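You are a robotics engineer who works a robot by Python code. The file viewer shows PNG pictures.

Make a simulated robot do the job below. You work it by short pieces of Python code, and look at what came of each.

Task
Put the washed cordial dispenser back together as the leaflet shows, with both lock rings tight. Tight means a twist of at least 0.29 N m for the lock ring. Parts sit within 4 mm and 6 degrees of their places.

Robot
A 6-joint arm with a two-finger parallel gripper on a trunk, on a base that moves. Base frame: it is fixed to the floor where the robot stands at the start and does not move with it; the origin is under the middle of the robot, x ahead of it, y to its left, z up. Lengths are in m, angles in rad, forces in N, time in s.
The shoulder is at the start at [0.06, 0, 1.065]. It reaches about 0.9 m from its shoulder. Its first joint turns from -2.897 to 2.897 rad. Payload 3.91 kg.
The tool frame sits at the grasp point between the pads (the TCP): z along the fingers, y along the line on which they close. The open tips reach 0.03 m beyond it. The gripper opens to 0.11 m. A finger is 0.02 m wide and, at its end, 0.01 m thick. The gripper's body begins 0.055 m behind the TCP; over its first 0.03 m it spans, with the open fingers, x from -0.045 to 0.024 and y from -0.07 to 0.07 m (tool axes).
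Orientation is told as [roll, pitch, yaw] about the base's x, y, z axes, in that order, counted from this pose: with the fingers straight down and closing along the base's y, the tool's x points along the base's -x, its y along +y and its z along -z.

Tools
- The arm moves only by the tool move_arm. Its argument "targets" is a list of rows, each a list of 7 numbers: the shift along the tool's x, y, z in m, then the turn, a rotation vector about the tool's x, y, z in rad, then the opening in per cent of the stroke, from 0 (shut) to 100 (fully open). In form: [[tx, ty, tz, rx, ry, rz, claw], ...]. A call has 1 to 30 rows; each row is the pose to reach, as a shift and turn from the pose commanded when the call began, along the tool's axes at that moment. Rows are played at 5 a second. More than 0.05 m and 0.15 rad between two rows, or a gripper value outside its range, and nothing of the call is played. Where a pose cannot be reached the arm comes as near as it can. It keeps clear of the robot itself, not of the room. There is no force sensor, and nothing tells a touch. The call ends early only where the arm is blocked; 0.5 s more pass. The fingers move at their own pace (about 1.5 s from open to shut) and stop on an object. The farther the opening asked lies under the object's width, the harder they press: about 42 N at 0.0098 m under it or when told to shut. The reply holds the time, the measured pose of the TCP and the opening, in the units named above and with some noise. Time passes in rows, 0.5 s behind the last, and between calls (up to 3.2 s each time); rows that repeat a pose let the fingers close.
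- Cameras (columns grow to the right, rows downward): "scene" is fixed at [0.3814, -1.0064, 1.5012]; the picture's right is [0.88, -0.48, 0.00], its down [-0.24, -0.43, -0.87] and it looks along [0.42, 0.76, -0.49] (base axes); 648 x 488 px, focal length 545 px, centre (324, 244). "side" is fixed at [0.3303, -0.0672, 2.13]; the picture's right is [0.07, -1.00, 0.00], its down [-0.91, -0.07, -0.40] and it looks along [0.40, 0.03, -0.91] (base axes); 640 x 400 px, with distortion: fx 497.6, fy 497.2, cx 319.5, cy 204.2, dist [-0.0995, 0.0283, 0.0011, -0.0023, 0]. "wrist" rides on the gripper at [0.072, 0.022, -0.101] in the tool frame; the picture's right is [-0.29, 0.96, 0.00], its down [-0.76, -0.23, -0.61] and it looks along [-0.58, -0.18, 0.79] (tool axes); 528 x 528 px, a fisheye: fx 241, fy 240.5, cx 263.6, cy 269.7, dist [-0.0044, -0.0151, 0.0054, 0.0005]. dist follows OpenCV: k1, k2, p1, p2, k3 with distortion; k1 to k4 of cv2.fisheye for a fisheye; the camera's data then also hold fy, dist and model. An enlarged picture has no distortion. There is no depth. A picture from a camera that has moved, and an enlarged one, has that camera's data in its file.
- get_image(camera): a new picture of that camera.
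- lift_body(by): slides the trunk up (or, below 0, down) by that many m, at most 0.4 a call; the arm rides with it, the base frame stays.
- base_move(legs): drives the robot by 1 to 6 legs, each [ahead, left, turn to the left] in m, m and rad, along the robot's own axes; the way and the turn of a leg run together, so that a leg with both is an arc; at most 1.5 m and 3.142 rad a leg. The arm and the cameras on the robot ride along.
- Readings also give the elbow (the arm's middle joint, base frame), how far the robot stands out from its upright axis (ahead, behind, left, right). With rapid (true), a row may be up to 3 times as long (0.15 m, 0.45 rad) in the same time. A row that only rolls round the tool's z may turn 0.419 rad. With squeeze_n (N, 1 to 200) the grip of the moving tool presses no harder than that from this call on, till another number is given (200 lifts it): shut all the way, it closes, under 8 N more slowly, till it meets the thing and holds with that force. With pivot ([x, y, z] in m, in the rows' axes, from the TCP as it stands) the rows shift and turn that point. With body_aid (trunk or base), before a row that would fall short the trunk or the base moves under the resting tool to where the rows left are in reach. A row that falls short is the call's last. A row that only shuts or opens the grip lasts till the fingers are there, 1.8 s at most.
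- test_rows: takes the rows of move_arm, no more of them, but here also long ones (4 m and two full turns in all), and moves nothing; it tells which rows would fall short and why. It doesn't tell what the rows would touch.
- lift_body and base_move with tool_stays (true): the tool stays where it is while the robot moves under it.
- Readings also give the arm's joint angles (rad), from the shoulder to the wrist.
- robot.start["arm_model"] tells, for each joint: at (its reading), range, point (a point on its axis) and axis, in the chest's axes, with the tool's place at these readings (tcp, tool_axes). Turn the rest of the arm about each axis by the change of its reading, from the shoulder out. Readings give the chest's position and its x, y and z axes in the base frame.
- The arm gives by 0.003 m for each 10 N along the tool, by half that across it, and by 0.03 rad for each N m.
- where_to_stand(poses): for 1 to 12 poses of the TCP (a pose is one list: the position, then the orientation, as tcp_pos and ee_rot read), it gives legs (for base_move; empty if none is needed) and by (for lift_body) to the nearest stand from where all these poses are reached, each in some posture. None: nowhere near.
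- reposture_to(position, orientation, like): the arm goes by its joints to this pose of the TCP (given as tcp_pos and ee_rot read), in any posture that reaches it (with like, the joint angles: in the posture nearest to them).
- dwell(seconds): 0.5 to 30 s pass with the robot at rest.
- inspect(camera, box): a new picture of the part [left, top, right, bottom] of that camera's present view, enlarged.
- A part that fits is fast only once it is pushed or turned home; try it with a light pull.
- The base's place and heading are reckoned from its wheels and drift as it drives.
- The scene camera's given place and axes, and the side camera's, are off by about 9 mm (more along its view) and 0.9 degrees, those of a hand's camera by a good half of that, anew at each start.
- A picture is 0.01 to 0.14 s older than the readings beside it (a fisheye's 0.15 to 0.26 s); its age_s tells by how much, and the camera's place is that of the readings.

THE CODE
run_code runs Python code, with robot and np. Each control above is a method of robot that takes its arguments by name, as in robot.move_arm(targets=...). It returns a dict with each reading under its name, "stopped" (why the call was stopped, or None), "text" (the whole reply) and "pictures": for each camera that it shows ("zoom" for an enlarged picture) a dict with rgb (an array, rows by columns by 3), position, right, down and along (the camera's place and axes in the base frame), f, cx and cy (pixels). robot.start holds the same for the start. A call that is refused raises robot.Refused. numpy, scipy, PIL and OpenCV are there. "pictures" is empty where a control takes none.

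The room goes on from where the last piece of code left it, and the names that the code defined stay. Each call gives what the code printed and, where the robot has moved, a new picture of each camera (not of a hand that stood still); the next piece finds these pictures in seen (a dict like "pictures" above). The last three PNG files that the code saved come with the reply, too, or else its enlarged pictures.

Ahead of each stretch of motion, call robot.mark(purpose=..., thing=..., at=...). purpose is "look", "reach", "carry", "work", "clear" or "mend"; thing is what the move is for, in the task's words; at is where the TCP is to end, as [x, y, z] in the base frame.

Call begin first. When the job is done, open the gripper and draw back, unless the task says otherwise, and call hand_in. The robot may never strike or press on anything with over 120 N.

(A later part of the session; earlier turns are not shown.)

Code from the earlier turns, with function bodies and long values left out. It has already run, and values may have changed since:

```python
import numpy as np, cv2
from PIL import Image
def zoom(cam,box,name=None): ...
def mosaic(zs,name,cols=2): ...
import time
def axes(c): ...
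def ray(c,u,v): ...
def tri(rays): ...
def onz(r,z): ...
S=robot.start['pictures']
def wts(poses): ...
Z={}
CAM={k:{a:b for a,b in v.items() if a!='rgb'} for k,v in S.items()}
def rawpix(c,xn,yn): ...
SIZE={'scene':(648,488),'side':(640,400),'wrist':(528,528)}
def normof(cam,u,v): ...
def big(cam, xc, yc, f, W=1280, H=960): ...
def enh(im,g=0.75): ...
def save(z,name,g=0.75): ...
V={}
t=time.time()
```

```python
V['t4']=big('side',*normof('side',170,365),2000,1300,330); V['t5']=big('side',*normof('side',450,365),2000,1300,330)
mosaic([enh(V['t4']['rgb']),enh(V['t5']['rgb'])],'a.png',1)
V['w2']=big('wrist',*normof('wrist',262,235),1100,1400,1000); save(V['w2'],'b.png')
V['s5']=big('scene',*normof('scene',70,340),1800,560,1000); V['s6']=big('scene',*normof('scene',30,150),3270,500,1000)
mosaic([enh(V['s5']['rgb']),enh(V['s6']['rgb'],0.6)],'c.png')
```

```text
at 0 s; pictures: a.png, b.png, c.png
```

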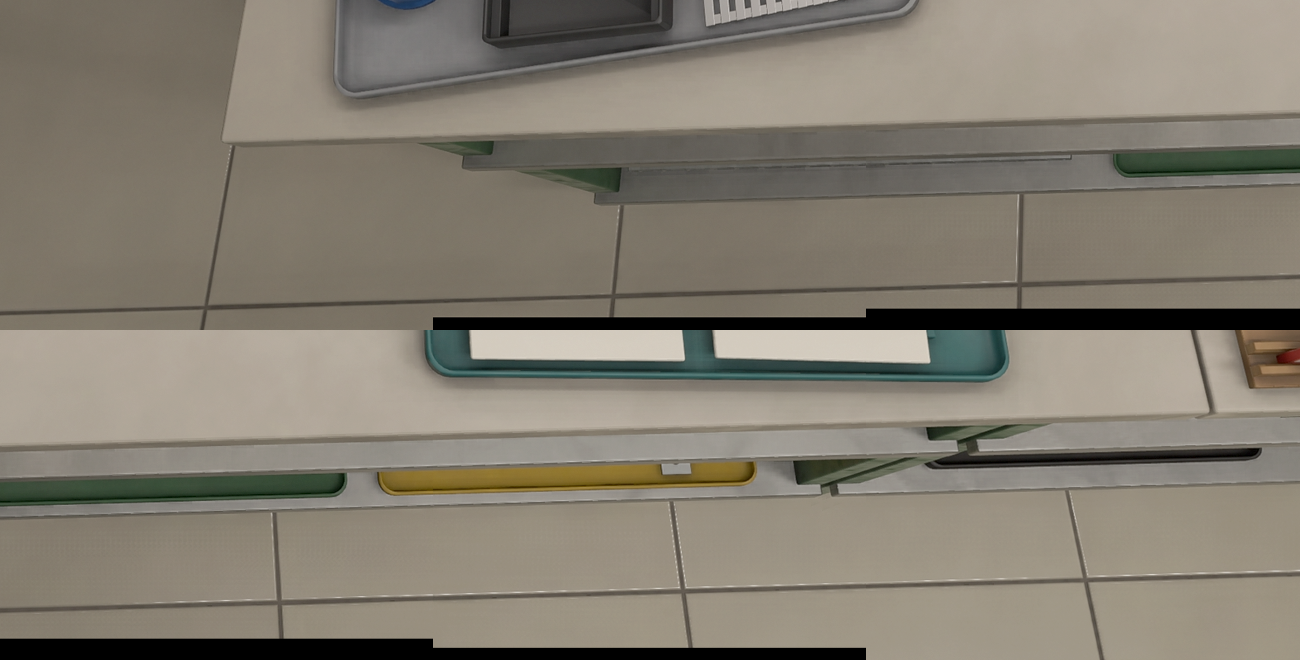

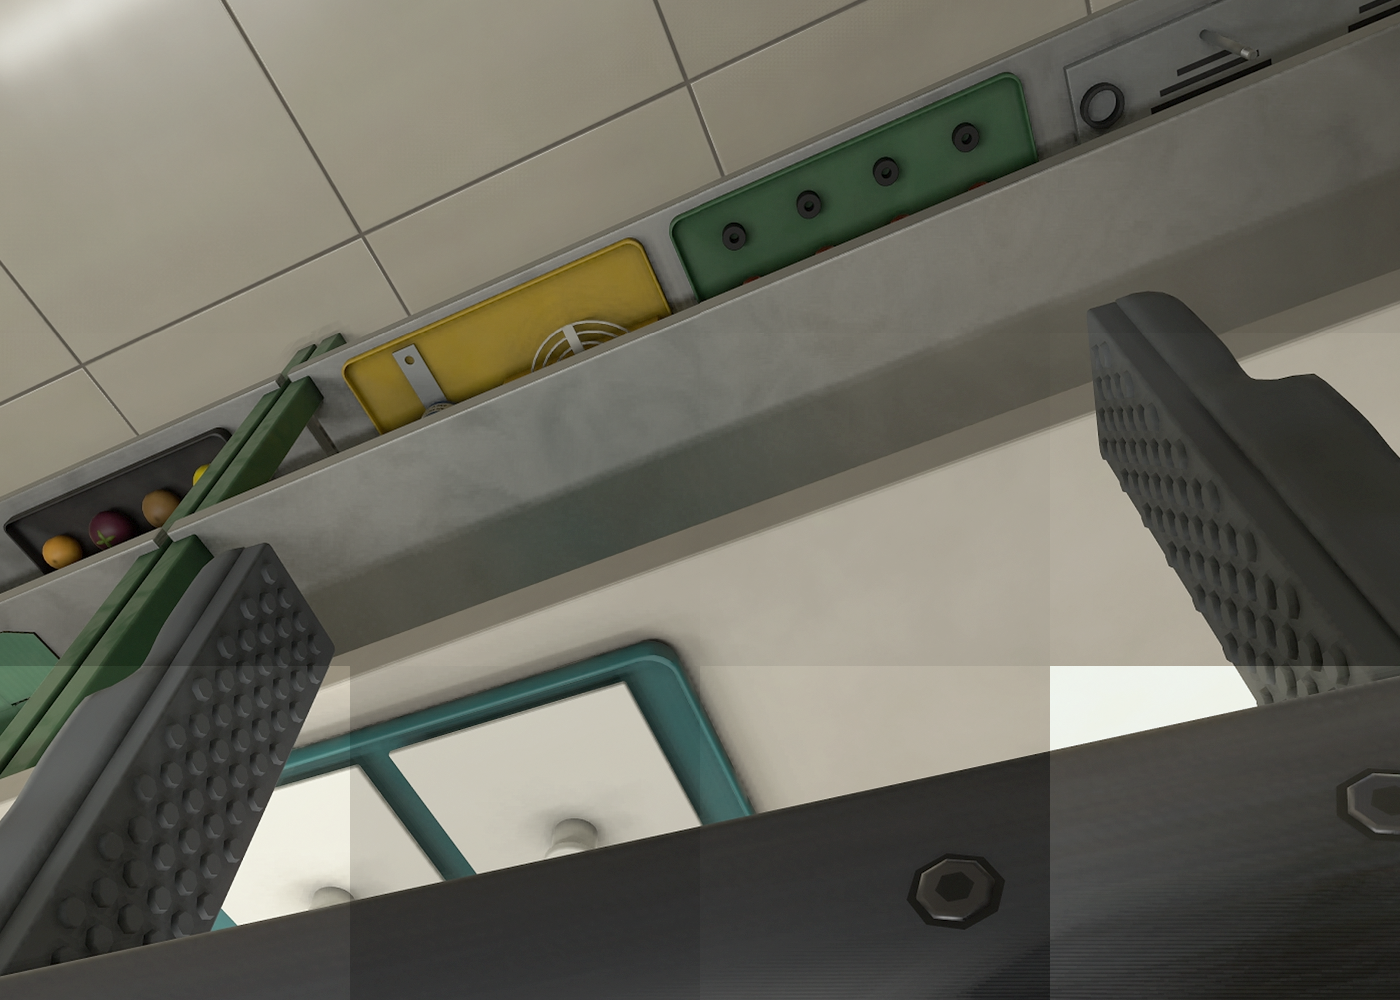

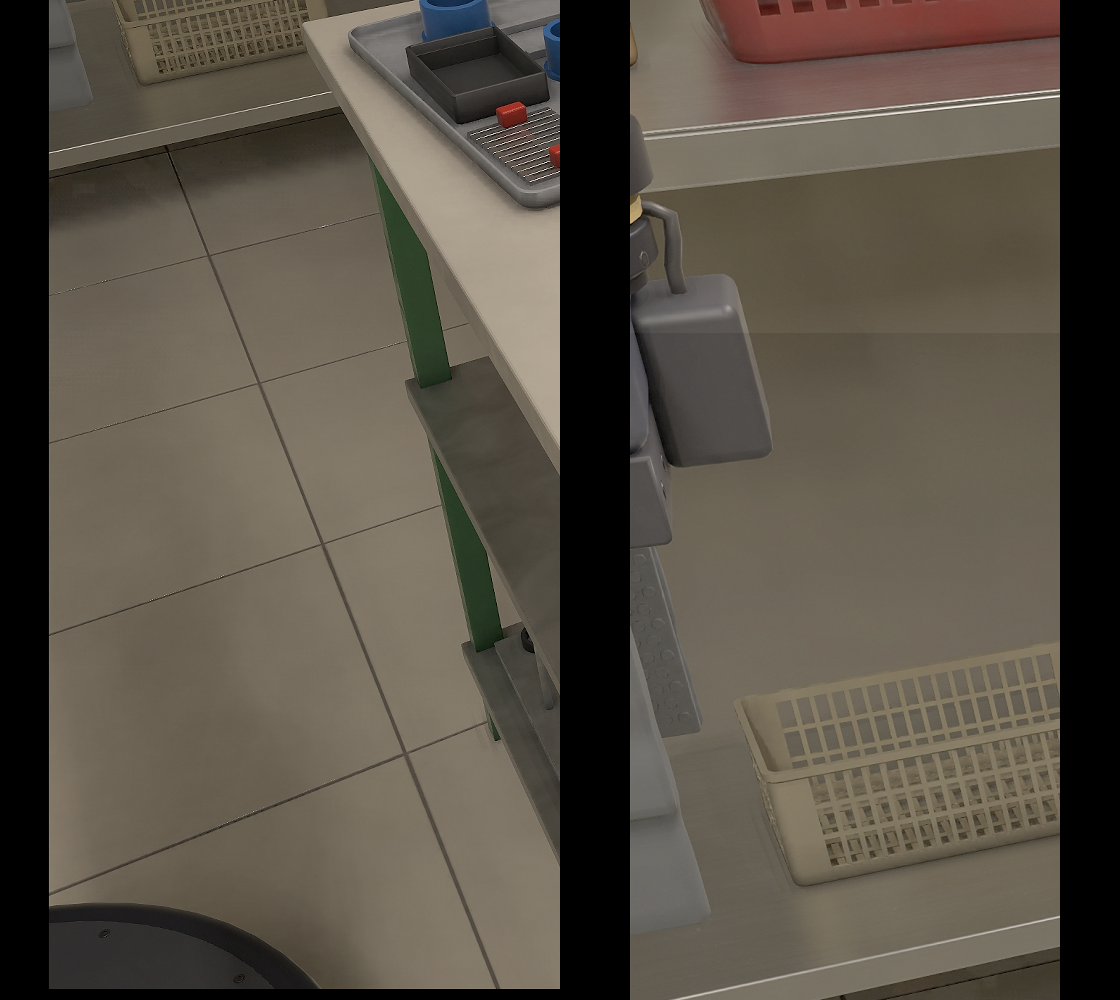

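```python
from scipy.spatial.transform import Rotation as Rot
from scipy.optimize import least_squares
def rv(v): return Rot.from_rotvec(v).as_matrix()
R0=np.diag([-1.,1,-1])
def Rtool(rpy): return Rot.from_euler('xyz',rpy).as_matrix()@R0
for k,c in (('a','scene'),('b','wrist')):
    for i,z in enumerate(Z[k]): z['cam']=c; V[k+str(i)]=z
# nominal hand-eye from the start data
w=S['wrist']; Rt=Rtool(robot.start['ee_rot']); print(Rt.T@(w['position']-robot.start['tcp_pos']), axes(w)@Rt)
OBS=[]
def ob(name,**kw):
    s=kw.pop('s',1.5)
    for k,uv in kw.items(): OBS.append((name,k,uv,s))
ob('ringA',s1=(244.5,247),t1=(221,824.5)); ob('ringB',s1=(470,303),t1=(514,658),w1=(637,420),s=2)
ob('redA',s1=(701,142),t1=(221,305),s=3); ob('redB',s1=(792,115),t1=(213,194),s=3)
ob('pisF',s1=(912,106),t1=(386,104),w1=(657,594),s=2); ob('pisN',s1=(691,396),t1=(925,551),w1=(422,524),s=2)
ob('capA',s1=(698,303),t1=(657,460),w1=(541,511),s=2); ob('capB',s1=(962,316),t1=(836,252),w1=(443,590),s=2)
ob('impA',s1=(506,247),t1=(329,569),w1=(720,420),s=1); ob('impB',s1=(865,288),t1=(654,291),w1=(519,552),s=1)
ob('sealA',s1=(850,401),t1=(850,392)); ob('sealB',s1=(1084,313),t1=(803,128))
ob('g1fl',s1=(270,496),t1=(689,935)); ob('g1bl',s1=(419,446),t1=(675,781)); ob('g1br',s1=(535,533),t1=(912,737)); ob('g1fr',s1=(385,581),t1=(929,888))
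ob('g2fl',s1=(477,405),t1=(647,702)); ob('g2bl',s1=(618,362),t1=(641,556)); ob('g2br',s1=(728,441),t1=(874,524)); ob('g2fr',s1=(589,488),t1=(884,667))
ob('pinL',s2=(563,64),t2=(306,134),s=1); ob('pinR',s2=(800,175),t2=(766,115),s=1)
ob('postL',s2=(561,137),t2=(313,186),s=2); ob('postR',s2=(795,252),t2=(763,167),s=2)
ob('fLbl',t2=(189,721),s2=(264,560),s=2);ob('fLbr',t2=(519,709),s2=(418,676),s=2);ob('fLfr',t2=(528,920),s2=(239,731),s=2);ob('fLfl',t2=(190,935),s2=(90,609),s=2)
ob('fRbl',t2=(597,705),s2=(459,705),s=2);ob('fRbr',t2=(928,690),s2=(640,839),s=2);ob('fRfr',t2=(946,902),s2=(453,905),s=2);ob('fRfl',t2=(608,917),s2=(276,762),s=2)
ob('gTL',t2=(110,525),s2=(272,260),s=2);ob('gTR',t2=(993,487),s2=(713,528),s=2);ob('gBL',t2=(152,694),s2=(275,551),s=2);ob('gBR',t2=(963,657),s2=(693,853),s=2)
ob('tapL',t3=(282,476),s3=(106,425),s=1);ob('tapR',t3=(689,479),s3=(467,793),s=1)
ob('knobL',t3=(303,765),s4=(439,178),s=3);ob('knobR',t3=(667,765),s4=(714,530),s=3)
ob('lLbl',t3=(125,582),s4=(599,30));ob('lLbr',t3=(427,585),s4=(819,280));ob('lLfr',t3=(467,985),s4=(252,508),w2=(389,753));ob('lLfl',t3=(149,982),s4=(71,211),w2=(625,681))
ob('lRbl',t3=(477,580),s4=(870,326));ob('lRbr',t3=(779,588),s4=(1147,651));ob('lRfr',t3=(832,989),s4=(521,944));ob('lRfl',t3=(512,980),s4=(290,554),w2=(358,765))
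ob('T0',t4=(207,307),s5=(323,544),b0=(511,17),s=1);ob('T1',t4=(613,297),s5=(406,754),a2=(48,341),b0=(134,195),s=1)
ob('T2',t4=(1020,285),t5=(280,273),b1=(511,389),s=1);ob('T3',t5=(684,261),w2=(688,82),b1=(266,505),s=1);ob('T4',t5=(1086,250),w2=(362,235),s=1)
ob('lowL',a2=(150,143),b0=(183,268),t4=(594,202),s=2);ob('midL',a1=(108,142),b0=(436,260),t4=(462,165),s=2)
ob('lowR',t5=(821,164),w2=(291,381),s=2); ob('midR',t5=(957,121),w2=(171,540),s=2)
ob('ctrL',a0=(41,95),t4=(222,141),s=2)
ob('scr1',a3=(174,479),b3=(198,360),b1=(504,222),s=1);ob('scr2',a3=(51,438),b3=(275,217),s=1)
ob('scr3',b1=(396,304),s=1);ob('scr4',b1=(282,310),s=1);ob('scr5',b1=(177,238),s=1);ob('scr6',b1=(98,89),s=1)
def corr(v,x):
    # corrected camera centre and axes (rows) for view v; x: 6 numbers in camera axes
    A=axes(v); return np.array(v['position'])+A.T@x[3:6], (A.T@rv(x[:3])).T
def proj0(v,o,A,P):
    q=(np.atleast_2d(P)-o)@A.T; return np.stack([v['cx']+v['f']*q[:,0]/q[:,2],v['cy']+v['f']*q[:,1]/q[:,2]],1)
names=sorted({o[0] for o in OBS}); P0={}
for n in names:
    rs=[ray(V[o[1]],*o[2]) for o in OBS if o[0]==n]
    P0[n]=onz(rs[0],0.29) if n.startswith('scr') else tri(rs)[0]
    if n[0]=='T':P0[n]=onz(rs[0],0)
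EQ=[['ringA','ringB'],['redA','redB'],['pisF','pisN'],['capA','capB'],['impA','impB'],['sealA','sealB'],['g1fl','g1bl','g1br','g1fr'],['g2fl','g2bl','g2br','g2fr'],['pinL','pinR'],['postL','postR'],['fLbl','fLbr','fLfr','fLfl','fRbl','fRbr','fRfr','fRfl'],['gTL','gTR'],['gBL','gBR'],['tapL','tapR'],['knobL','knobR'],['lLbl','lLbr','lLfr','lLfl','lRbl','lRbr','lRfr','lRfl'],['lowL','lowR'],['midL','midR'],['scr%d'%i for i in range(1,7)]]
ci={'scene':0,'side':1,'wrist':2}
pad=[((0.01,-0.055,0.03),(268,545)),((-0.01,-0.055,0.03),(335,647)),((0.01,0.055,0.03),(1088,311)),((-0.01,0.055,0.03),(1102,455))]
tcp0=np.array([0.3105,-0.1618,1.1875])
def res(x):
    C=x[:18].reshape(3,6); P=dict(zip(names,x[18:].reshape(-1,3))); r=[]
    for i,s in enumerate((1,1,0.55)): r+=list(C[i,:3]/(0.011*s))+list(C[i,3:]/(0.007*s))
    for n,k,uv,s in OBS:
        v=V[k]; r+=list((proj0(v,*corr(v,C[ci[v['cam']]]),P[n])[0]-uv)/s)
    for g in EQ:
        m=np.mean([P[n][2] for n in g]); r+=[(P[n][2]-m)/0.0003 for n in g]
    r+=[P['T%d'%i][2]/0.0005 for i in range(5)]
    rr=[np.hypot(*P['scr%d'%i][:2]) for i in range(1,7)]; r+=list((rr-np.mean(rr))/0.001)
    for a_,b_ in (('pinL','postL'),('pinR','postR'),('gTL','gBL'),('gTR','gBR')): r+=list((P[a_]-P[b_])[:2]/0.0005)
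    v=V['w2']
    for p,uv in pad: r+=list((proj0(v,*corr(v,C[2]),tcp0+R0@np.array(p))[0]-uv)/10)
    return np.array(r)
x0=np.concatenate([np.zeros(18)]+[P0[n] for n in names])
sol=least_squares(res,x0,loss='soft_l1'); C=sol.x[:18].reshape(3,6); P=dict(zip(names,sol.x[18:].reshape(-1,3)))
print(C, np.sqrt(np.mean(sol.fun**2)), sol.fun[-8:]*10)
for n in names:
    print(n,P[n],[ (k,np.round(proj0(V[k],*corr(V[k],C[ci[V[k]['cam']]]),P[n])[0]-uv,1).tolist()) for m,k,uv,s in OBS if m==n])
```

```text
[ 0.0723  0.0213 -0.1025] [[-0.2901  0.957   0.0009]
 [-0.7595 -0.2297 -0.6087]
 [-0.5823 -0.1773  0.7934]]
[[ 0.0052 -0.0104 -0.0251 -0.0028  0.0009  0.0098]
 [-0.0033 -0.0059  0.004   0.0097  0.      0.0061]
 [ 0.0026 -0.0021  0.004   0.0046  0.002   0.0013]] 32.71653308810283 [ 6.6092 -3.2816  9.5096  4.9235 -7.1556  1.073  -6.4723  0.6378]
T0 [ 0.3247  0.9834 -0.    ] [('t4', [-0.2, -0.1]), ('s5', [-1.1, -0.1]), ('b0', [-0.2, 0.5])]
T1 [0.3646 0.5828 0.    ] [('t4', [0.7, -1.9]), ('s5', [-0.3, -0.3]), ('a2', [0.2, 0.7]), ('b0', [1.9, -1.5])]
T2 [0.4044 0.1809 0.    ] [('t4', [1.3, -1.3]), ('t5', [-403.7, 10.0]), ('b1', [-0.2, 0.3])]
T3 [ 0.4467 -0.2218 -0.    ] [('t5', [-399.9, 7.9]), ('w2', [-1.3, 2.1]), ('b1', [0.3, 0.7])]
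T4 [ 0.5213 -1.0131 -0.0001] [('t5', [-2.7, 0.4]), ('w2', [-274.3, 125.7])]
capA [0.7054 0.3319 0.8914] [('s1', [-0.7, 0.3]), ('t1', [-0.5, -0.8]), ('w1', [-1.5, -0.5])]
capB [0.8067 0.2699 0.8913] [('s1', [-0.0, -0.7]), ('t1', [0.0, 0.2]), ('w1', [-0.5, 0.4])]
ctrL [0.4221 0.5763 0.851 ] [('a0', [-0.6, 0.2]), ('t4', [0.1, -0.8])]
fLbl [0.8863 0.1187 0.8724] [('t2', [0.0, -0.2]), ('s2', [-0.2, 0.2])]
fLbr [0.8993 0.0021 0.8724] [('t2', [0.6, -0.5]), ('s2', [-0.8, -0.7])]
fLfl [0.805  0.1091 0.8724] [('t2', [-0.4, 1.1]), ('s2', [1.5, -0.0])]
fLfr [ 0.8188 -0.0073  0.8724] [('t2', [-0.2, 1.1]), ('s2', [1.1, -0.6])]
fRbl [ 0.9029 -0.0255  0.8724] [('t2', [0.7, -0.8]), ('s2', [-1.2, -0.5])]
fRbr [ 0.9165 -0.1421  0.8724] [('t2', [-0.3, 0.2]), ('s2', [0.3, 0.4])]
fRfl [ 0.8217 -0.0349  0.8724] [('t2', [-0.4, 1.3]), ('s2', [1.4, -0.3])]
fRfr [ 0.8357 -0.1514  0.8724] [('t2', [-0.6, 0.7]), ('s2', [0.9, 0.3])]
g1bl [0.5741 0.3077 0.8597] [('s1', [-0.7, 0.5]), ('t1', [-0.0, -0.9])]
g1br [0.5998 0.2097 0.8596] [('s1', [-0.4, -0.5]), ('t1', [0.4, -0.3])]
g1fl [0.5101 0.2897 0.8596] [('s1', [0.7, -1.6]), ('t1', [0.3, 1.2])]
g1fr [0.5369 0.1931 0.8597] [('s1', [0.2, 1.6]), ('t1', [-0.6, -0.1])]
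g2bl [0.6687 0.3384 0.8672] [('s1', [-0.5, 0.1]), ('t1', [0.1, -0.5])]
g2br [0.6899 0.2394 0.8673] [('s1', [0.5, 2.0]), ('t1', [-0.7, 0.1])]
g2fl [0.604  0.3233 0.8672] [('s1', [1.3, -2.0]), ('t1', [0.2, 2.2])]
g2fr [0.6269 0.2246 0.8672] [('s1', [0.5, -0.7]), ('t1', [0.1, 0.7])]
gBL [0.8978 0.1329 0.8686] [('t2', [2.2, -0.5]), ('s2', [-0.6, -1.7])]
gBR [ 0.9319 -0.154   0.8687] [('t2', [-1.1, 0.6]), ('s2', [0.3, 0.9])]
gTL [0.8979 0.1328 0.9999] [('t2', [-0.7, 0.1]), ('s2', [-0.3, -0.1])]
gTR [ 0.9318 -0.154   0.9999] [('t2', [0.1, -0.3]), ('s2', [0.4, 0.3])]
impA [0.6514 0.4701 0.8743] [('s1', [0.0, 0.3]), ('t1', [-0.0, -0.2]), ('w1', [0.0, -0.4])]
impB [0.7888 0.3535 0.8742] [('s1', [-0.0, -0.0]), ('t1', [0.1, 0.2]), ('w1', [0.3, 1.2])]
knobL [ 0.6353 -0.3306  0.8972] [('t3', [-0.4, -0.4]), ('s4', [-0.1, 0.6])]
knobR [ 0.6457 -0.4812  0.8972] [('t3', [0.5, 0.3]), ('s4', [0.0, -0.5])]
lLbl [ 0.7162 -0.2605  0.8729] [('t3', [0.2, -0.5]), ('s4', [-0.3, 0.1])]
lLbr [ 0.7239 -0.3906  0.873 ] [('t3', [-0.6, -0.1]), ('s4', [0.1, 0.6])]
lLfl [ 0.5463 -0.2709  0.873 ] [('t3', [-0.6, 0.0]), ('s4', [0.0, 1.1]), ('w2', [0.4, 0.4])]
lLfr [ 0.5543 -0.4012  0.8729] [('t3', [0.1, 0.2]), ('s4', [0.4, -0.2]), ('w2', [-0.1, -0.9])]
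lRbl [ 0.7278 -0.4127  0.8729] [('t3', [0.3, -0.3]), ('s4', [-0.2, -0.1])]
lRbr [ 0.7333 -0.5427  0.8729] [('t3', [0.4, -0.1]), ('s4', [-0.1, -0.2])]
lRfl [ 0.5576 -0.42    0.8729] [('t3', [0.9, 0.5]), ('s4', [0.2, -0.4]), ('w2', [0.6, -0.4])]
lRfr [ 0.5637 -0.5504  0.8729] [('t3', [0.8, -0.5]), ('s4', [-0.4, -0.3])]
lowL [0.4424 0.5754 0.1314] [('a2', [0.7, -0.4]), ('b0', [1.0, -1.9]), ('t4', [2.0, 0.2])]
lowR [ 0.5714 -0.7179  0.1314] [('t5', [0.8, -1.9]), ('w2', [0.3, -7.5])]
midL [0.4429 0.5733 0.4738] [('a1', [0.5, -0.1]), ('b0', [1.9, 0.2]), ('t4', [1.7, 0.9])]
midR [ 0.5709 -0.7172  0.4738] [('t5', [0.9, -1.8]), ('w2', [0.4, -7.4])]
pinL [0.9956 0.0717 1.0871] [('s2', [0.2, -0.3]), ('t2', [0.0, 0.3])]
pinR [ 1.0124 -0.0723  1.0872] [('s2', [0.3, -0.1]), ('t2', [-0.1, 0.3])]
pisF [0.8573 0.4792 0.9089] [('s1', [-0.5, -0.1]), ('t1', [0.4, -0.5]), ('w1', [0.4, -0.1])]
pisN [0.6681 0.2054 0.909 ] [('s1', [-0.1, -0.3]), ('t1', [-0.4, -0.4]), ('w1', [-2.0, -1.3])]
postL [0.9955 0.0717 1.0573] [('s2', [-0.5, -0.2]), ('t2', [0.2, -0.7])]
postR [ 1.0124 -0.0723  1.0574] [('s2', [-0.4, 1.0]), ('t2', [-0.1, -0.5])]
redA [0.7664 0.5433 0.8819] [('s1', [-1.1, 0.4]), ('t1', [0.2, -1.1])]
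redB [0.8191 0.5603 0.8819] [('s1', [-0.7, 0.3]), ('t1', [0.1, -0.6])]
ringA [0.5369 0.4823 0.8907] [('s1', [-0.4, -0.0]), ('t1', [0.1, -0.4])]
ringB [0.6148 0.376  0.8907] [('s1', [-1.3, 0.5]), ('t1', [-0.4, -0.8]), ('w1', [-0.9, 0.7])]
scr1 [0.2184 0.1248 0.2612] [('a3', [-0.2, 0.1]), ('b3', [0.3, -0.0]), ('b1', [-0.0, 0.3])]
scr2 [0.1268 0.217  0.2612] [('a3', [0.4, 0.0]), ('b3', [0.2, -0.3])]
scr3 [ 0.2517 -0.0003  0.2612] [('b1', [-0.0, -0.1])]
scr4 [ 0.2184 -0.1258  0.2612] [('b1', [0.1, -0.4])]
scr5 [ 0.1265 -0.2176  0.2612] [('b1', [0.1, -0.1])]
scr6 [ 0.0008 -0.2514  0.2612] [('b1', [-0.2, 0.1])]
sealA [0.7502 0.2599 0.8655] [('s1', [0.3, -0.1]), ('t1', [-0.1, 0.4])]
sealB [0.8768 0.3027 0.8655] [('s1', [0.6, -0.3]), ('t1', [-0.1, 0.7])]
tapL [ 0.7591 -0.323   0.9024] [('t3', [-0.3, -0.4]), ('s3', [-0.1, 0.6])]
tapR [ 0.7702 -0.4975  0.9022] [('t3', [0.7, -0.6]), ('s3', [-0.4, -0.2])]
at 0 s; pictures: none, as the robot has not moved
```

```python
OBS=[o for o in OBS if not (o[0] in('T2','T3','T4') and o[1]=='t5') and not (o[0] in('lowR','midR') and o[1]=='w2')]
ob('T3',t5=(280,273),s=1); ob('T4',t5=(684,261),s=1)
x0=sol.x.copy(); x0[18+3*names.index('T4'):][:3]=[0.487,-0.62,0]
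sol=least_squares(res,x0,loss='soft_l1'); C=sol.x[:18].reshape(3,6); P=dict(zip(names,sol.x[18:].reshape(-1,3)))
print(C, np.sqrt(np.mean(sol.fun**2)), sol.fun[-8:]*10)
for n in ('pinL','pinR','lowL','lowR','midL','midR','ctrL','T0','T1','T2','T3','T4','redB','knobR'): print(n,P[n])
def cv(v):
    if v.get('fixed'): return v
    o,A=corr(v,C[ci[v['cam']]]); w=dict(v); w.update(position=o,right=A[0],down=A[1],along=A[2],fixed=True); return w
def R_(k,u,v_): return ray(cv(V[k] if isinstance(k,str) else k),u,v_)
def T_(**kw): return tri([R_(k,*uv) for k,uv in kw.items()])
def pr(v,Pts):
    v=cv(V[v] if isinstance(v,str) else v); return proj0(v,v['position'],axes(v),Pts)
print('holeL',T_(t3=(241,249),s3=(435,412))); print('holeR',T_(t3=(623,251),s3=(815,752)))
print('rimFR L',T_(t3=(455,378),s3=(303,349))); print('rimFR R',T_(t3=(874,383),s3=(722,733)))
print('rimFL L',T_(t3=(158,377),s3=(72,143))); print('rimFL R',T_(t3=(578,381),s3=(413,454)))
print('rimBR R',T_(t3=(820,32),s3=(1205,513)));print('rimBL R',T_(t3=(537,31),s3=(862,277)))
print('botFR R',T_(t3=(793,461),s3=(680,1040)))
for n,kw in dict(trayA_fl=dict(t1=(355,957),s1=(158,340)),trayA_bl=dict(t1=(365,778),s1=(326,297)),trayA_br=dict(t1=(626,755),s1=(414,382)),trayA_fr=dict(t1=(623,935),s1=(247,428)),
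   trayB_fl=dict(t1=(364,450),s1=(620,218)),trayB_bl=dict(t1=(313,235),s1=(790,154)),trayB_br=dict(t1=(474,183),s1=(891,191)),trayB_fr=dict(t1=(528,392),s1=(723,261)),
   railFL_fl=dict(t2=(117,484),s2=(294,234)),railFR_fr=dict(t2=(981,449),s2=(724,481)),railBR_fr=dict(t2=(948,113),s2=(1005,402)),plate=dict(t2=(145,965),s2=(55,613))).items(): print(n,T_(**kw))
```

```text
[[ 0.0065 -0.0113 -0.0251  0.0024  0.0046  0.0061]
 [-0.0028 -0.0024  0.0029  0.0057 -0.0018  0.0029]
 [ 0.0025 -0.0035  0.0046  0.0048  0.0018  0.0021]] 0.38825581800599024 [ 4.315  -2.4846  7.8521  6.1364 -5.1496 -0.1763 -4.3231  0.3486]
pinL [1.0007 0.0726 1.0845]
pinR [ 1.0179 -0.0723  1.0845]
lowL [0.444  0.575  0.1278]
lowR [ 0.5722 -0.7234  0.1278]
midL [0.4445 0.5741 0.47  ]
midR [ 0.5721 -0.7223  0.47  ]
ctrL [0.4234 0.5775 0.8487]
T0 [0.3263 0.9802 0.    ]
T1 [ 0.3658  0.5791 -0.0001]
T2 [0.4048 0.1791 0.    ]
T3 [ 0.445  -0.2218  0.    ]
T4 [ 0.4848 -0.6229  0.    ]
redB [0.8221 0.5616 0.8797]
knobR [ 0.6489 -0.4847  0.8936]
holeL (array([ 0.8872, -0.3172,  0.8565]), [np.float64(0.0002865648265578907), np.float64(0.000286564826557744)])
holeR (array([ 0.8992, -0.4937,  0.8547]), [np.float64(1.8671488399617527e-05), np.float64(1.8671488399749e-05)])
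rimFR L (array([ 0.7906, -0.3861,  0.9577]), [np.float64(1.4871294392178797e-05), np.float64(1.4871294392006446e-05)])
rimFR R (array([ 0.8011, -0.5606,  0.957 ]), [np.float64(0.00010495545370853582), np.float64(0.0001049554537082386)])
rimFL L (array([ 0.7828, -0.2627,  0.9564]), [np.float64(8.558478230344735e-05), np.float64(8.55847823038655e-05)])
rimFL R (array([ 0.7935, -0.4377,  0.9564]), [np.float64(9.902933146403503e-05), np.float64(9.902933146383265e-05)])
rimBR R (array([ 0.9635, -0.5517,  0.9588]), [np.float64(0.0004226570478313008), np.float64(0.0004226570478312577)])
rimBL R (array([ 0.9543, -0.4276,  0.9586]), [np.float64(0.0014962747158506055), np.float64(0.0014962747158503798)])
botFR R (array([ 0.8008, -0.5625,  0.8568]), [np.float64(9.54349301702963e-06), np.float64(9.543493017146095e-06)])
trayA_fl (array([0.4904, 0.4204, 0.8773]), [np.float64(0.0006856131483050175), np.float64(0.0006856131483049626)])
trayA_bl (array([0.5641, 0.4324, 0.8789]), [np.float64(0.0002612885280805428), np.float64(0.0002612885280808275)])
trayA_br (array([0.581 , 0.3245, 0.8795]), [np.float64(9.802058948706685e-05), np.float64(9.802058948673238e-05)])
trayA_fr (array([0.5086, 0.3119, 0.8782]), [np.float64(0.000921720159444832), np.float64(0.0009217201594446789)])
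trayB_fl (array([0.7068, 0.4653, 0.8794]), [np.float64(0.0006694050290142971), np.float64(0.0006694050290143916)])
trayB_bl (array([0.8055, 0.5117, 0.8791]), [np.float64(0.00020256425180868523), np.float64(0.00020256425180887534)])
trayB_br (array([0.8357, 0.4443, 0.879 ]), [np.float64(9.617610749834086e-05), np.float64(9.617610749846703e-05)])
trayB_fr (array([0.7384, 0.3996, 0.8773]), [np.float64(7.250462547330859e-05), np.float64(7.250462547339703e-05)])
railFL_fl (array([0.9114, 0.1312, 1.0078]), [np.float64(0.00036084328874230173), np.float64(0.0003608432887420965)])
railFR_fr (array([ 0.943 , -0.1494,  1.011 ]), [np.float64(0.0001631980596697724), np.float64(0.00016319805966978014)])
railBR_fr (array([ 1.0723, -0.134 ,  1.0097]), [np.float64(0.00010488630159021244), np.float64(0.00010488630159015342)])
plate (array([0.7988, 0.1247, 0.8624]), [np.float64(0.0005015057898772479), np.float64(0.0005015057898772777)])
at 0 s; pictures: none, as the robot has not moved
```

```python
V['w3']=big('wrist',0,0.45,330,1400,1000); save(V['w3'],'a.png',0.5)
def toolray(k,u,v_):
    o,d=R_(k,u,v_); return R0.T@(o-tcp0),R0.T@d
for k,uv in [('w1',(320,508)),('w1',(0,575)),('w2',(0,975)),('w2',(1400,680)),('w1',(378,492))]:
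    print(k,uv,onz(toolray(k,*uv),-0.055))
```

```text
w1 (320, 508) [ 0.0228  0.0551 -0.055 ]
w1 (0, 575) [ 0.0231  0.0176 -0.055 ]
w2 (0, 975) [ 0.0235 -0.0372 -0.055 ]
w2 (1400, 680) [ 0.0229  0.05   -0.055 ]
w1 (378, 492) [ 0.0233  0.061  -0.055 ]
at 0 s; pictures: a.png
```

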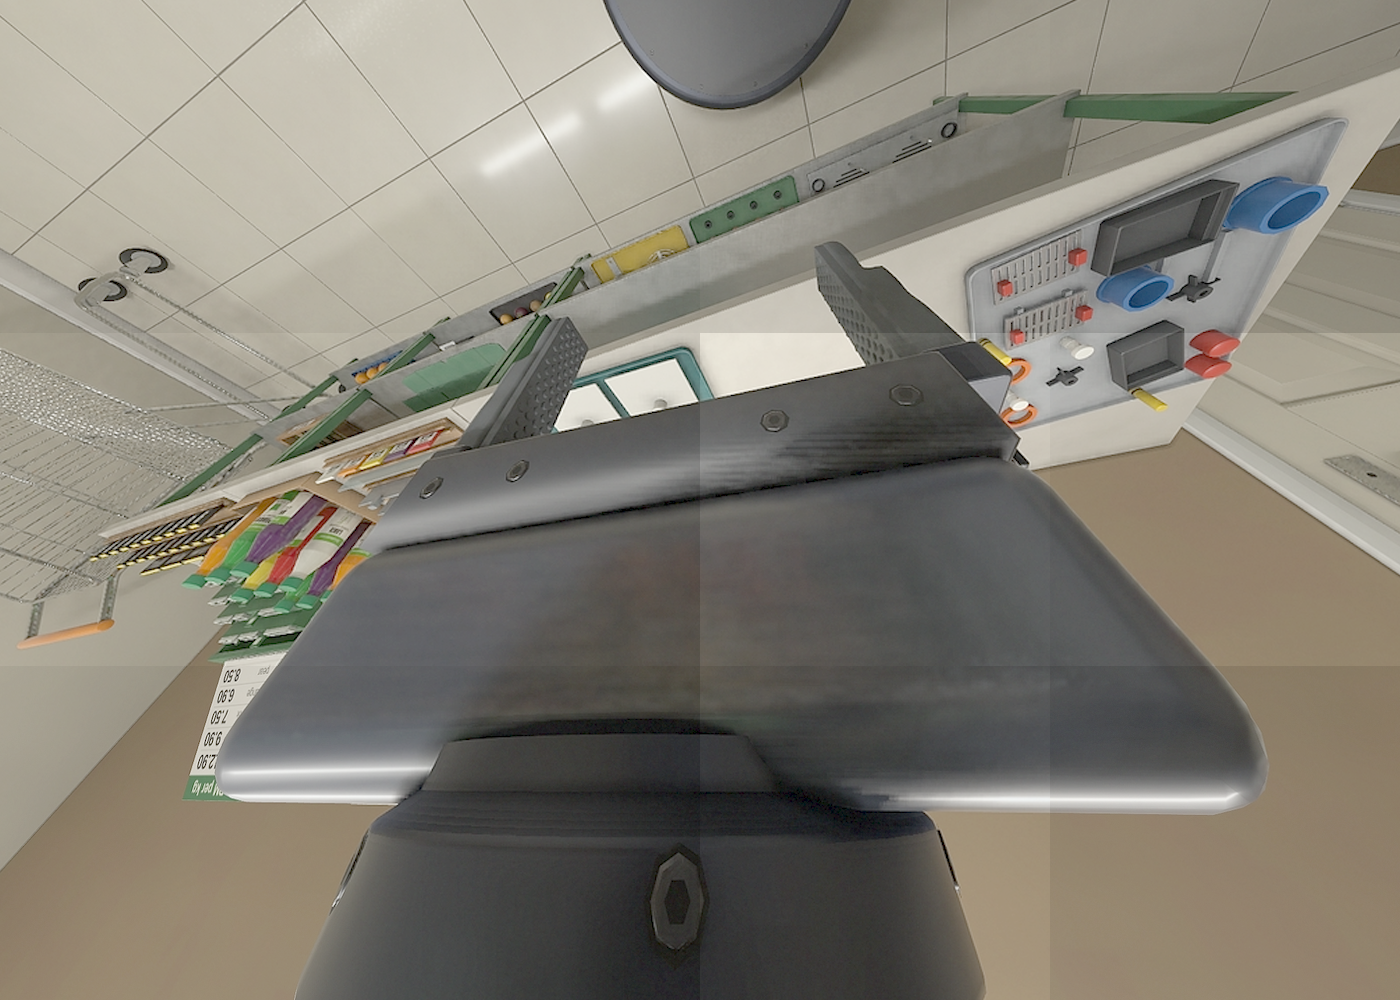

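```python
for uv in [(111,213),(192,307),(330,359),(420,340),(494,291)]:
    print([round(float(np.hypot(*onz(R_('b1',*uv),zz)[:2])),4) for zz in (0.25,0.13,0.05)])
AM=robot.start['arm_model']; JI=[0,1,3,4,5,6]
def fk(q):
    R=np.eye(3); t=np.zeros(3); pts=[]
    for i,qi in zip(JI,q):
        a=np.array(AM['axis'][i]); a/=np.linalg.norm(a); p=np.array(AM['point'][i]); pts.append(R@p+t)
        Ri=rv(a*(qi-AM['at'][i])); t=R@(p-Ri@p)+t; R=R@Ri
    return R@np.array(AM['tcp'])+t, R@np.array(AM['tool_axes']).T, pts
QL=np.array([AM['range'][i] for i in JI])
def ik(p,R,chest,q0=None):
    q0=np.array([0,0.8,0.9,0,1.2,0.]) if q0 is None else q0
    def f(q):
        a,b,_=fk(q); return np.r_[a+chest-p,0.3*Rot.from_matrix(b@R.T).as_rotvec()]
    s=least_squares(f,np.clip(q0,QL[:,0]+1e-4,QL[:,1]-1e-4),bounds=(QL[:,0],QL[:,1])); return s.x,np.linalg.norm(s.fun)
def RT(tilt,yaw): # fingers lean forward by tilt (deg), heading yaw (deg)
    return rv([0,0,np.radians(yaw)])@rv([0,-np.radians(tilt),0])@R0
ch=np.array([0.2,-0.089,1.15])
pL=np.array([1.0007,0.0726,0])
for tilt in (18,20,22,25):
    for dy in (0,20,30,40):
        R=RT(tilt,12+dy); fw=rv([0,0,np.radians(12+dy)])@[1,0,0]
        tip=pL+[0,0,1.043]+0.007*fw; q,e=ik(tip-0.03*R[:,2],R,ch); print(tilt,dy,q.round(2),round(e,4))
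```

```text
[0.2927, 0.3041, 0.3126]
[0.2917, 0.2957, 0.2986]
[0.2921, 0.2945, 0.2962]
[0.2939, 0.3015, 0.3072]
[0.2949, 0.3099, 0.3208]
18 0 [-0.22  1.39  0.03 -0.    1.4   0.01] 0.0029
18 20 [-0.18  1.39  0.03  0.11  1.41 -0.37] 0.0063
18 30 [-0.17  1.39  0.03  0.17  1.43 -0.56] 0.0105
18 40 [-0.16  1.39  0.03  0.21  1.45 -0.75] 0.0162
20 0 [-0.22  1.34  0.14 -0.    1.31  0.01] 0.0
20 20 [-0.18  1.39  0.04  0.13  1.39 -0.38] 0.0
20 30 [-0.16  1.39  0.03  0.19  1.41 -0.57] 0.0048
20 40 [-0.15  1.39  0.03  0.24  1.44 -0.76] 0.0112
22 0 [-0.22  1.28  0.26 -0.    1.21  0.01] 0.0
22 20 [-0.18  1.32  0.19  0.15  1.28 -0.4 ] 0.0
22 30 [-0.16  1.38  0.06  0.21  1.38 -0.58] 0.0
22 40 [-0.14  1.4   0.03  0.27  1.42 -0.77] 0.0063
25 0 [-0.22  1.22  0.4  -0.    1.08  0.01] 0.0
25 20 [-0.17  1.25  0.33  0.18  1.15 -0.43] 0.0
25 30 [-0.15  1.3   0.24  0.25  1.24 -0.62] 0.0
25 40 [-0.13  1.39  0.06  0.31  1.38 -0.79] 0.0
at 0 s; pictures: none, as the robot has not moved
```

```python
LOG=[]
def show(r):
    LOG.append({k:v for k,v in r.items() if k!='pictures'})
    print('stopped:',r['stopped'],'| t',r['time_s'],'tcp',r['tcp_pos'],'rot',r['ee_rot'],'open',r['opening'],'\n q',r['joint angles'],'base',r['robot x, y, heading'],'chest',r['chest position'])
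robot.mark(purpose='reach',thing='drip tray',at=[0.511,-0.25,1.272])
r=robot.lift_body(by=0.085); show(r)
r=robot.base_move(legs=[[0.198,-0.088,0]]); show(r); print(r['text'])
```

```text
stopped: None | t 1.5 tcp [0.3106, -0.1617, 1.2713] rot [0.0, 0.0, 0.001] open 0.1101 
 q [0.572, -0.023, 0.0, 1.604, 0.0, 1.56, -0.572] base [0.0006, 0.0003, -0.001] chest [0.0007, 0.0008, 1.1468]
stopped: None | t 3.5 tcp [0.5082, -0.2482, 1.2717] rot [0.0, 0.0, 0.001] open 0.1101 
 q [0.574, -0.021, 0.0, 1.602, 0.0, 1.56, -0.574] base [0.1983, -0.0874, -0.0] chest [0.1979, -0.086, 1.1477]
time_s: 3.5
tcp_pos: [0.5082, -0.2482, 1.2717]
ee_rot: [0.0, 0.0, 0.001]
opening: 0.1101
joint angles: [0.574, -0.021, 0.0, 1.602, 0.0, 1.56, -0.574]
elbow: [0.2249, -0.0661, 1.5116]
trunk travel left (down, up): [-0.587, 0.003]
robot x, y, heading: [0.1983, -0.0874, -0.0]
stands out: [0.364, 0.296, 0.296, 0.296]
chest position: [0.1979, -0.086, 1.1477]
chest axes: [[1.0, 0.0003, -0.0002], [-0.0003, 1.0, -0.0002], [0.0002, 0.0002, 1.0]]
at 3 s; pictures: scene, wrist, side
```

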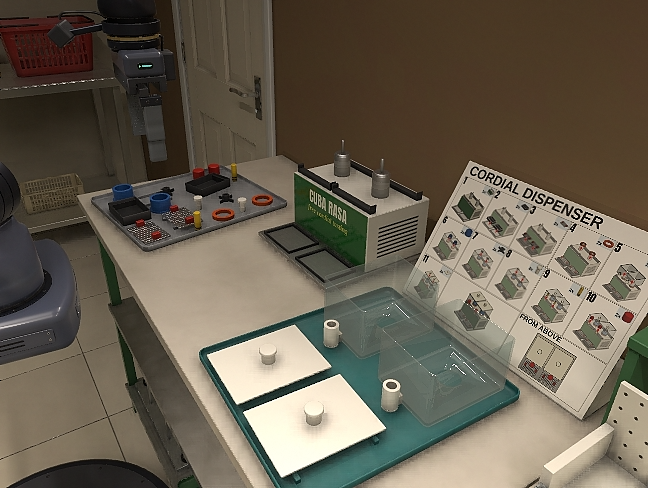

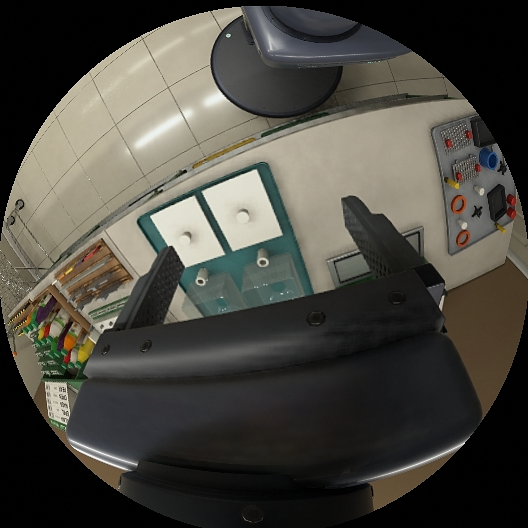

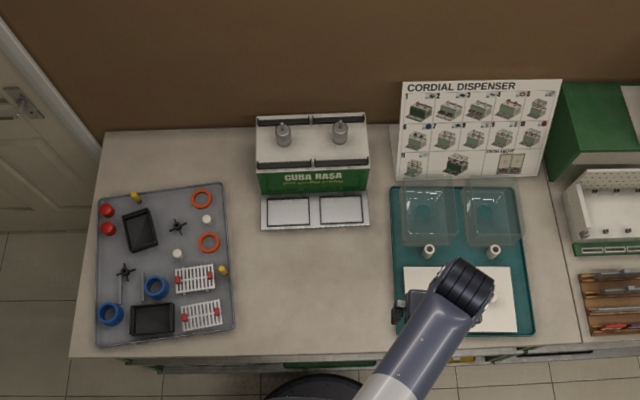

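```python
print(seen['wrist']['position'],axes(seen['wrist']))
V['s7']=big('scene',*normof('scene',112,88),3270,900,1050); save(V['s7'],'a.png',0.5)
V['w4']=big('wrist',*normof('wrist',255,215),1100,1400,1100); save(V['w4'],'b.png')
V['t6']=big('side',*normof('side',440,305),2980,800,700); V['t7']=big('side',*normof('side',315,380),2980,800,300)
mosaic([enh(V['t6']['rgb'],0.5),enh(V['t7']['rgb'],0.5)],'c.png',1)
```

```text
[ 0.4365 -0.2254  1.3747] [[ 0.2901  0.9571  0.0001]
 [ 0.7595 -0.2302  0.6084]
 [ 0.5823 -0.1764 -0.7936]]
at 3 s; pictures: a.png, b.png, c.png
```

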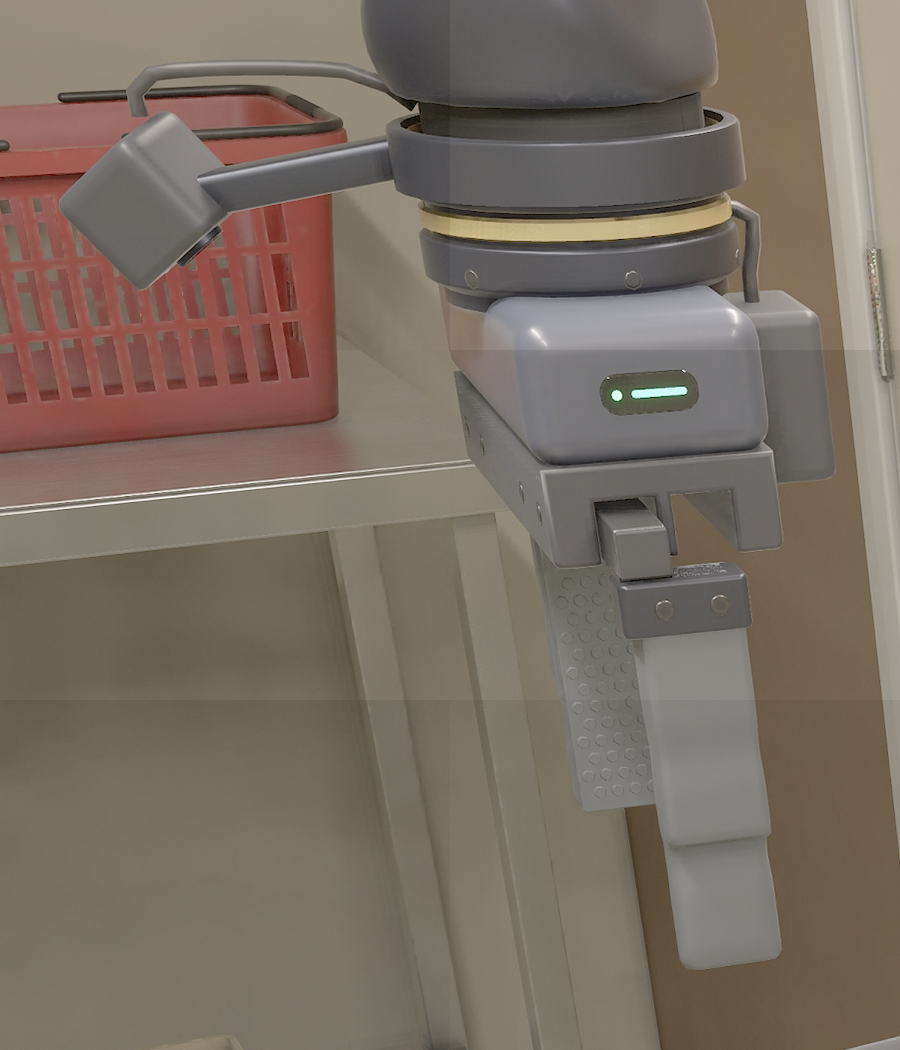

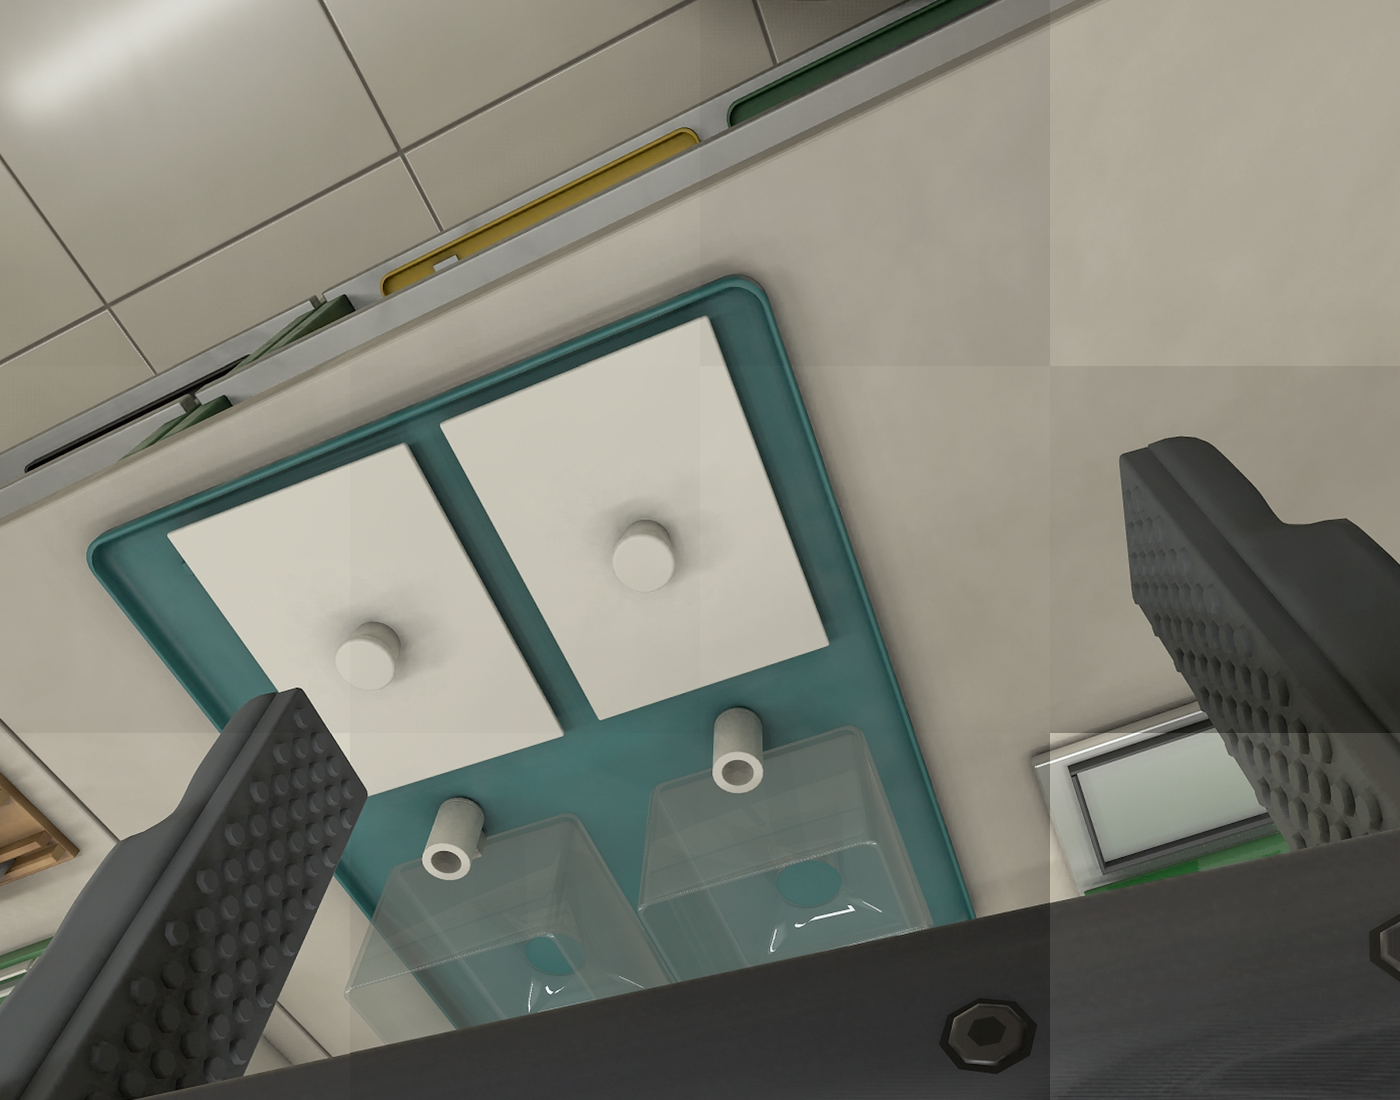

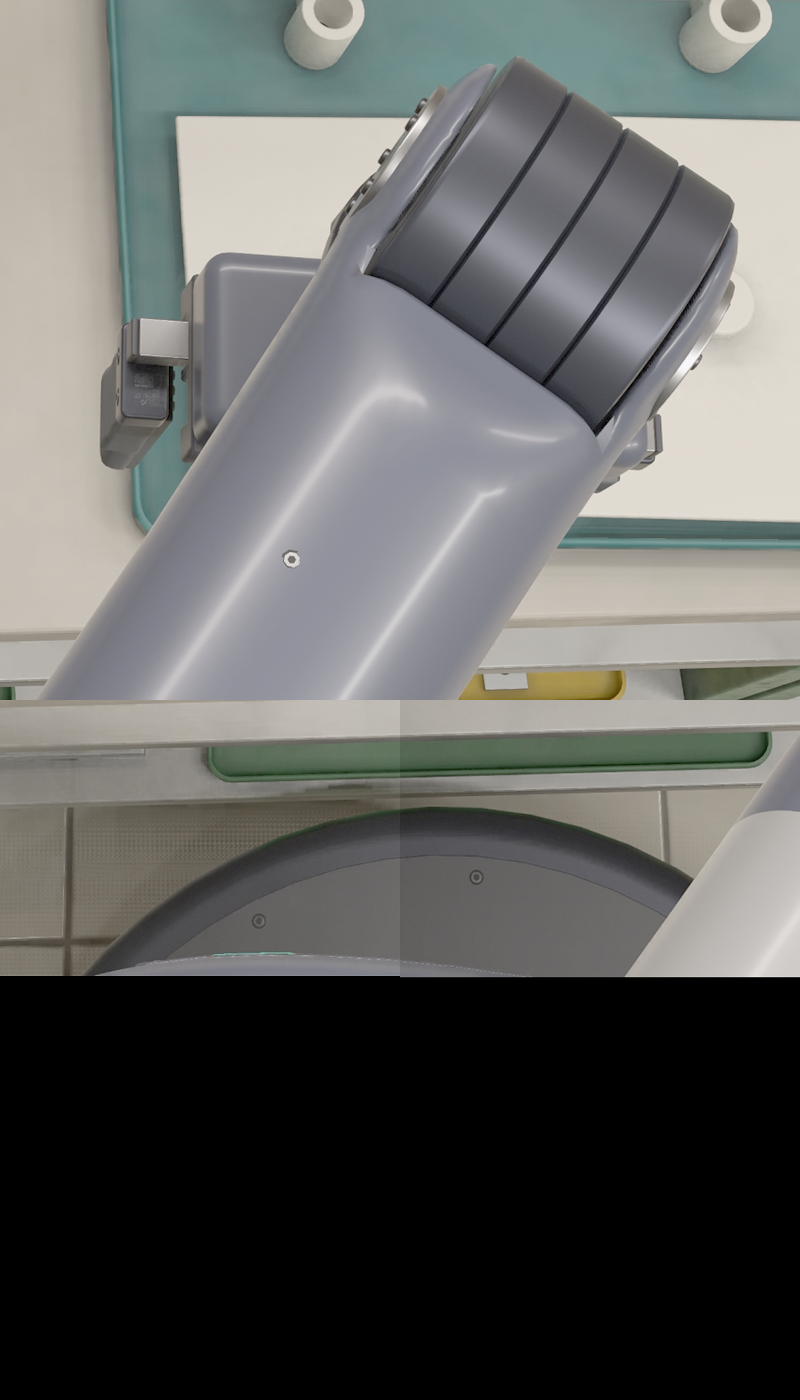

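```python
V['w5']=big('wrist',*normof('wrist',128,345),700,700,450); V['w6']=big('wrist',*normof('wrist',358,305),700,700,450)
V['w7']=big('wrist',*normof('wrist',470,185),420,700,900)
M=np.zeros((900,1400,3),np.uint8); M[:450,:700]=enh(V['w5']['rgb'],0.5); M[450:,:700]=enh(V['w6']['rgb'],0.5); M[:,700:]=enh(V['w7']['rgb']); Image.fromarray(M).save('a.png')
V['s8']=big('scene',*normof('scene',140,120),3270*1.8,900,1200); save(V['s8'],'b.png',0.55)
```

```text
at 3 s; pictures: a.png, b.png
```

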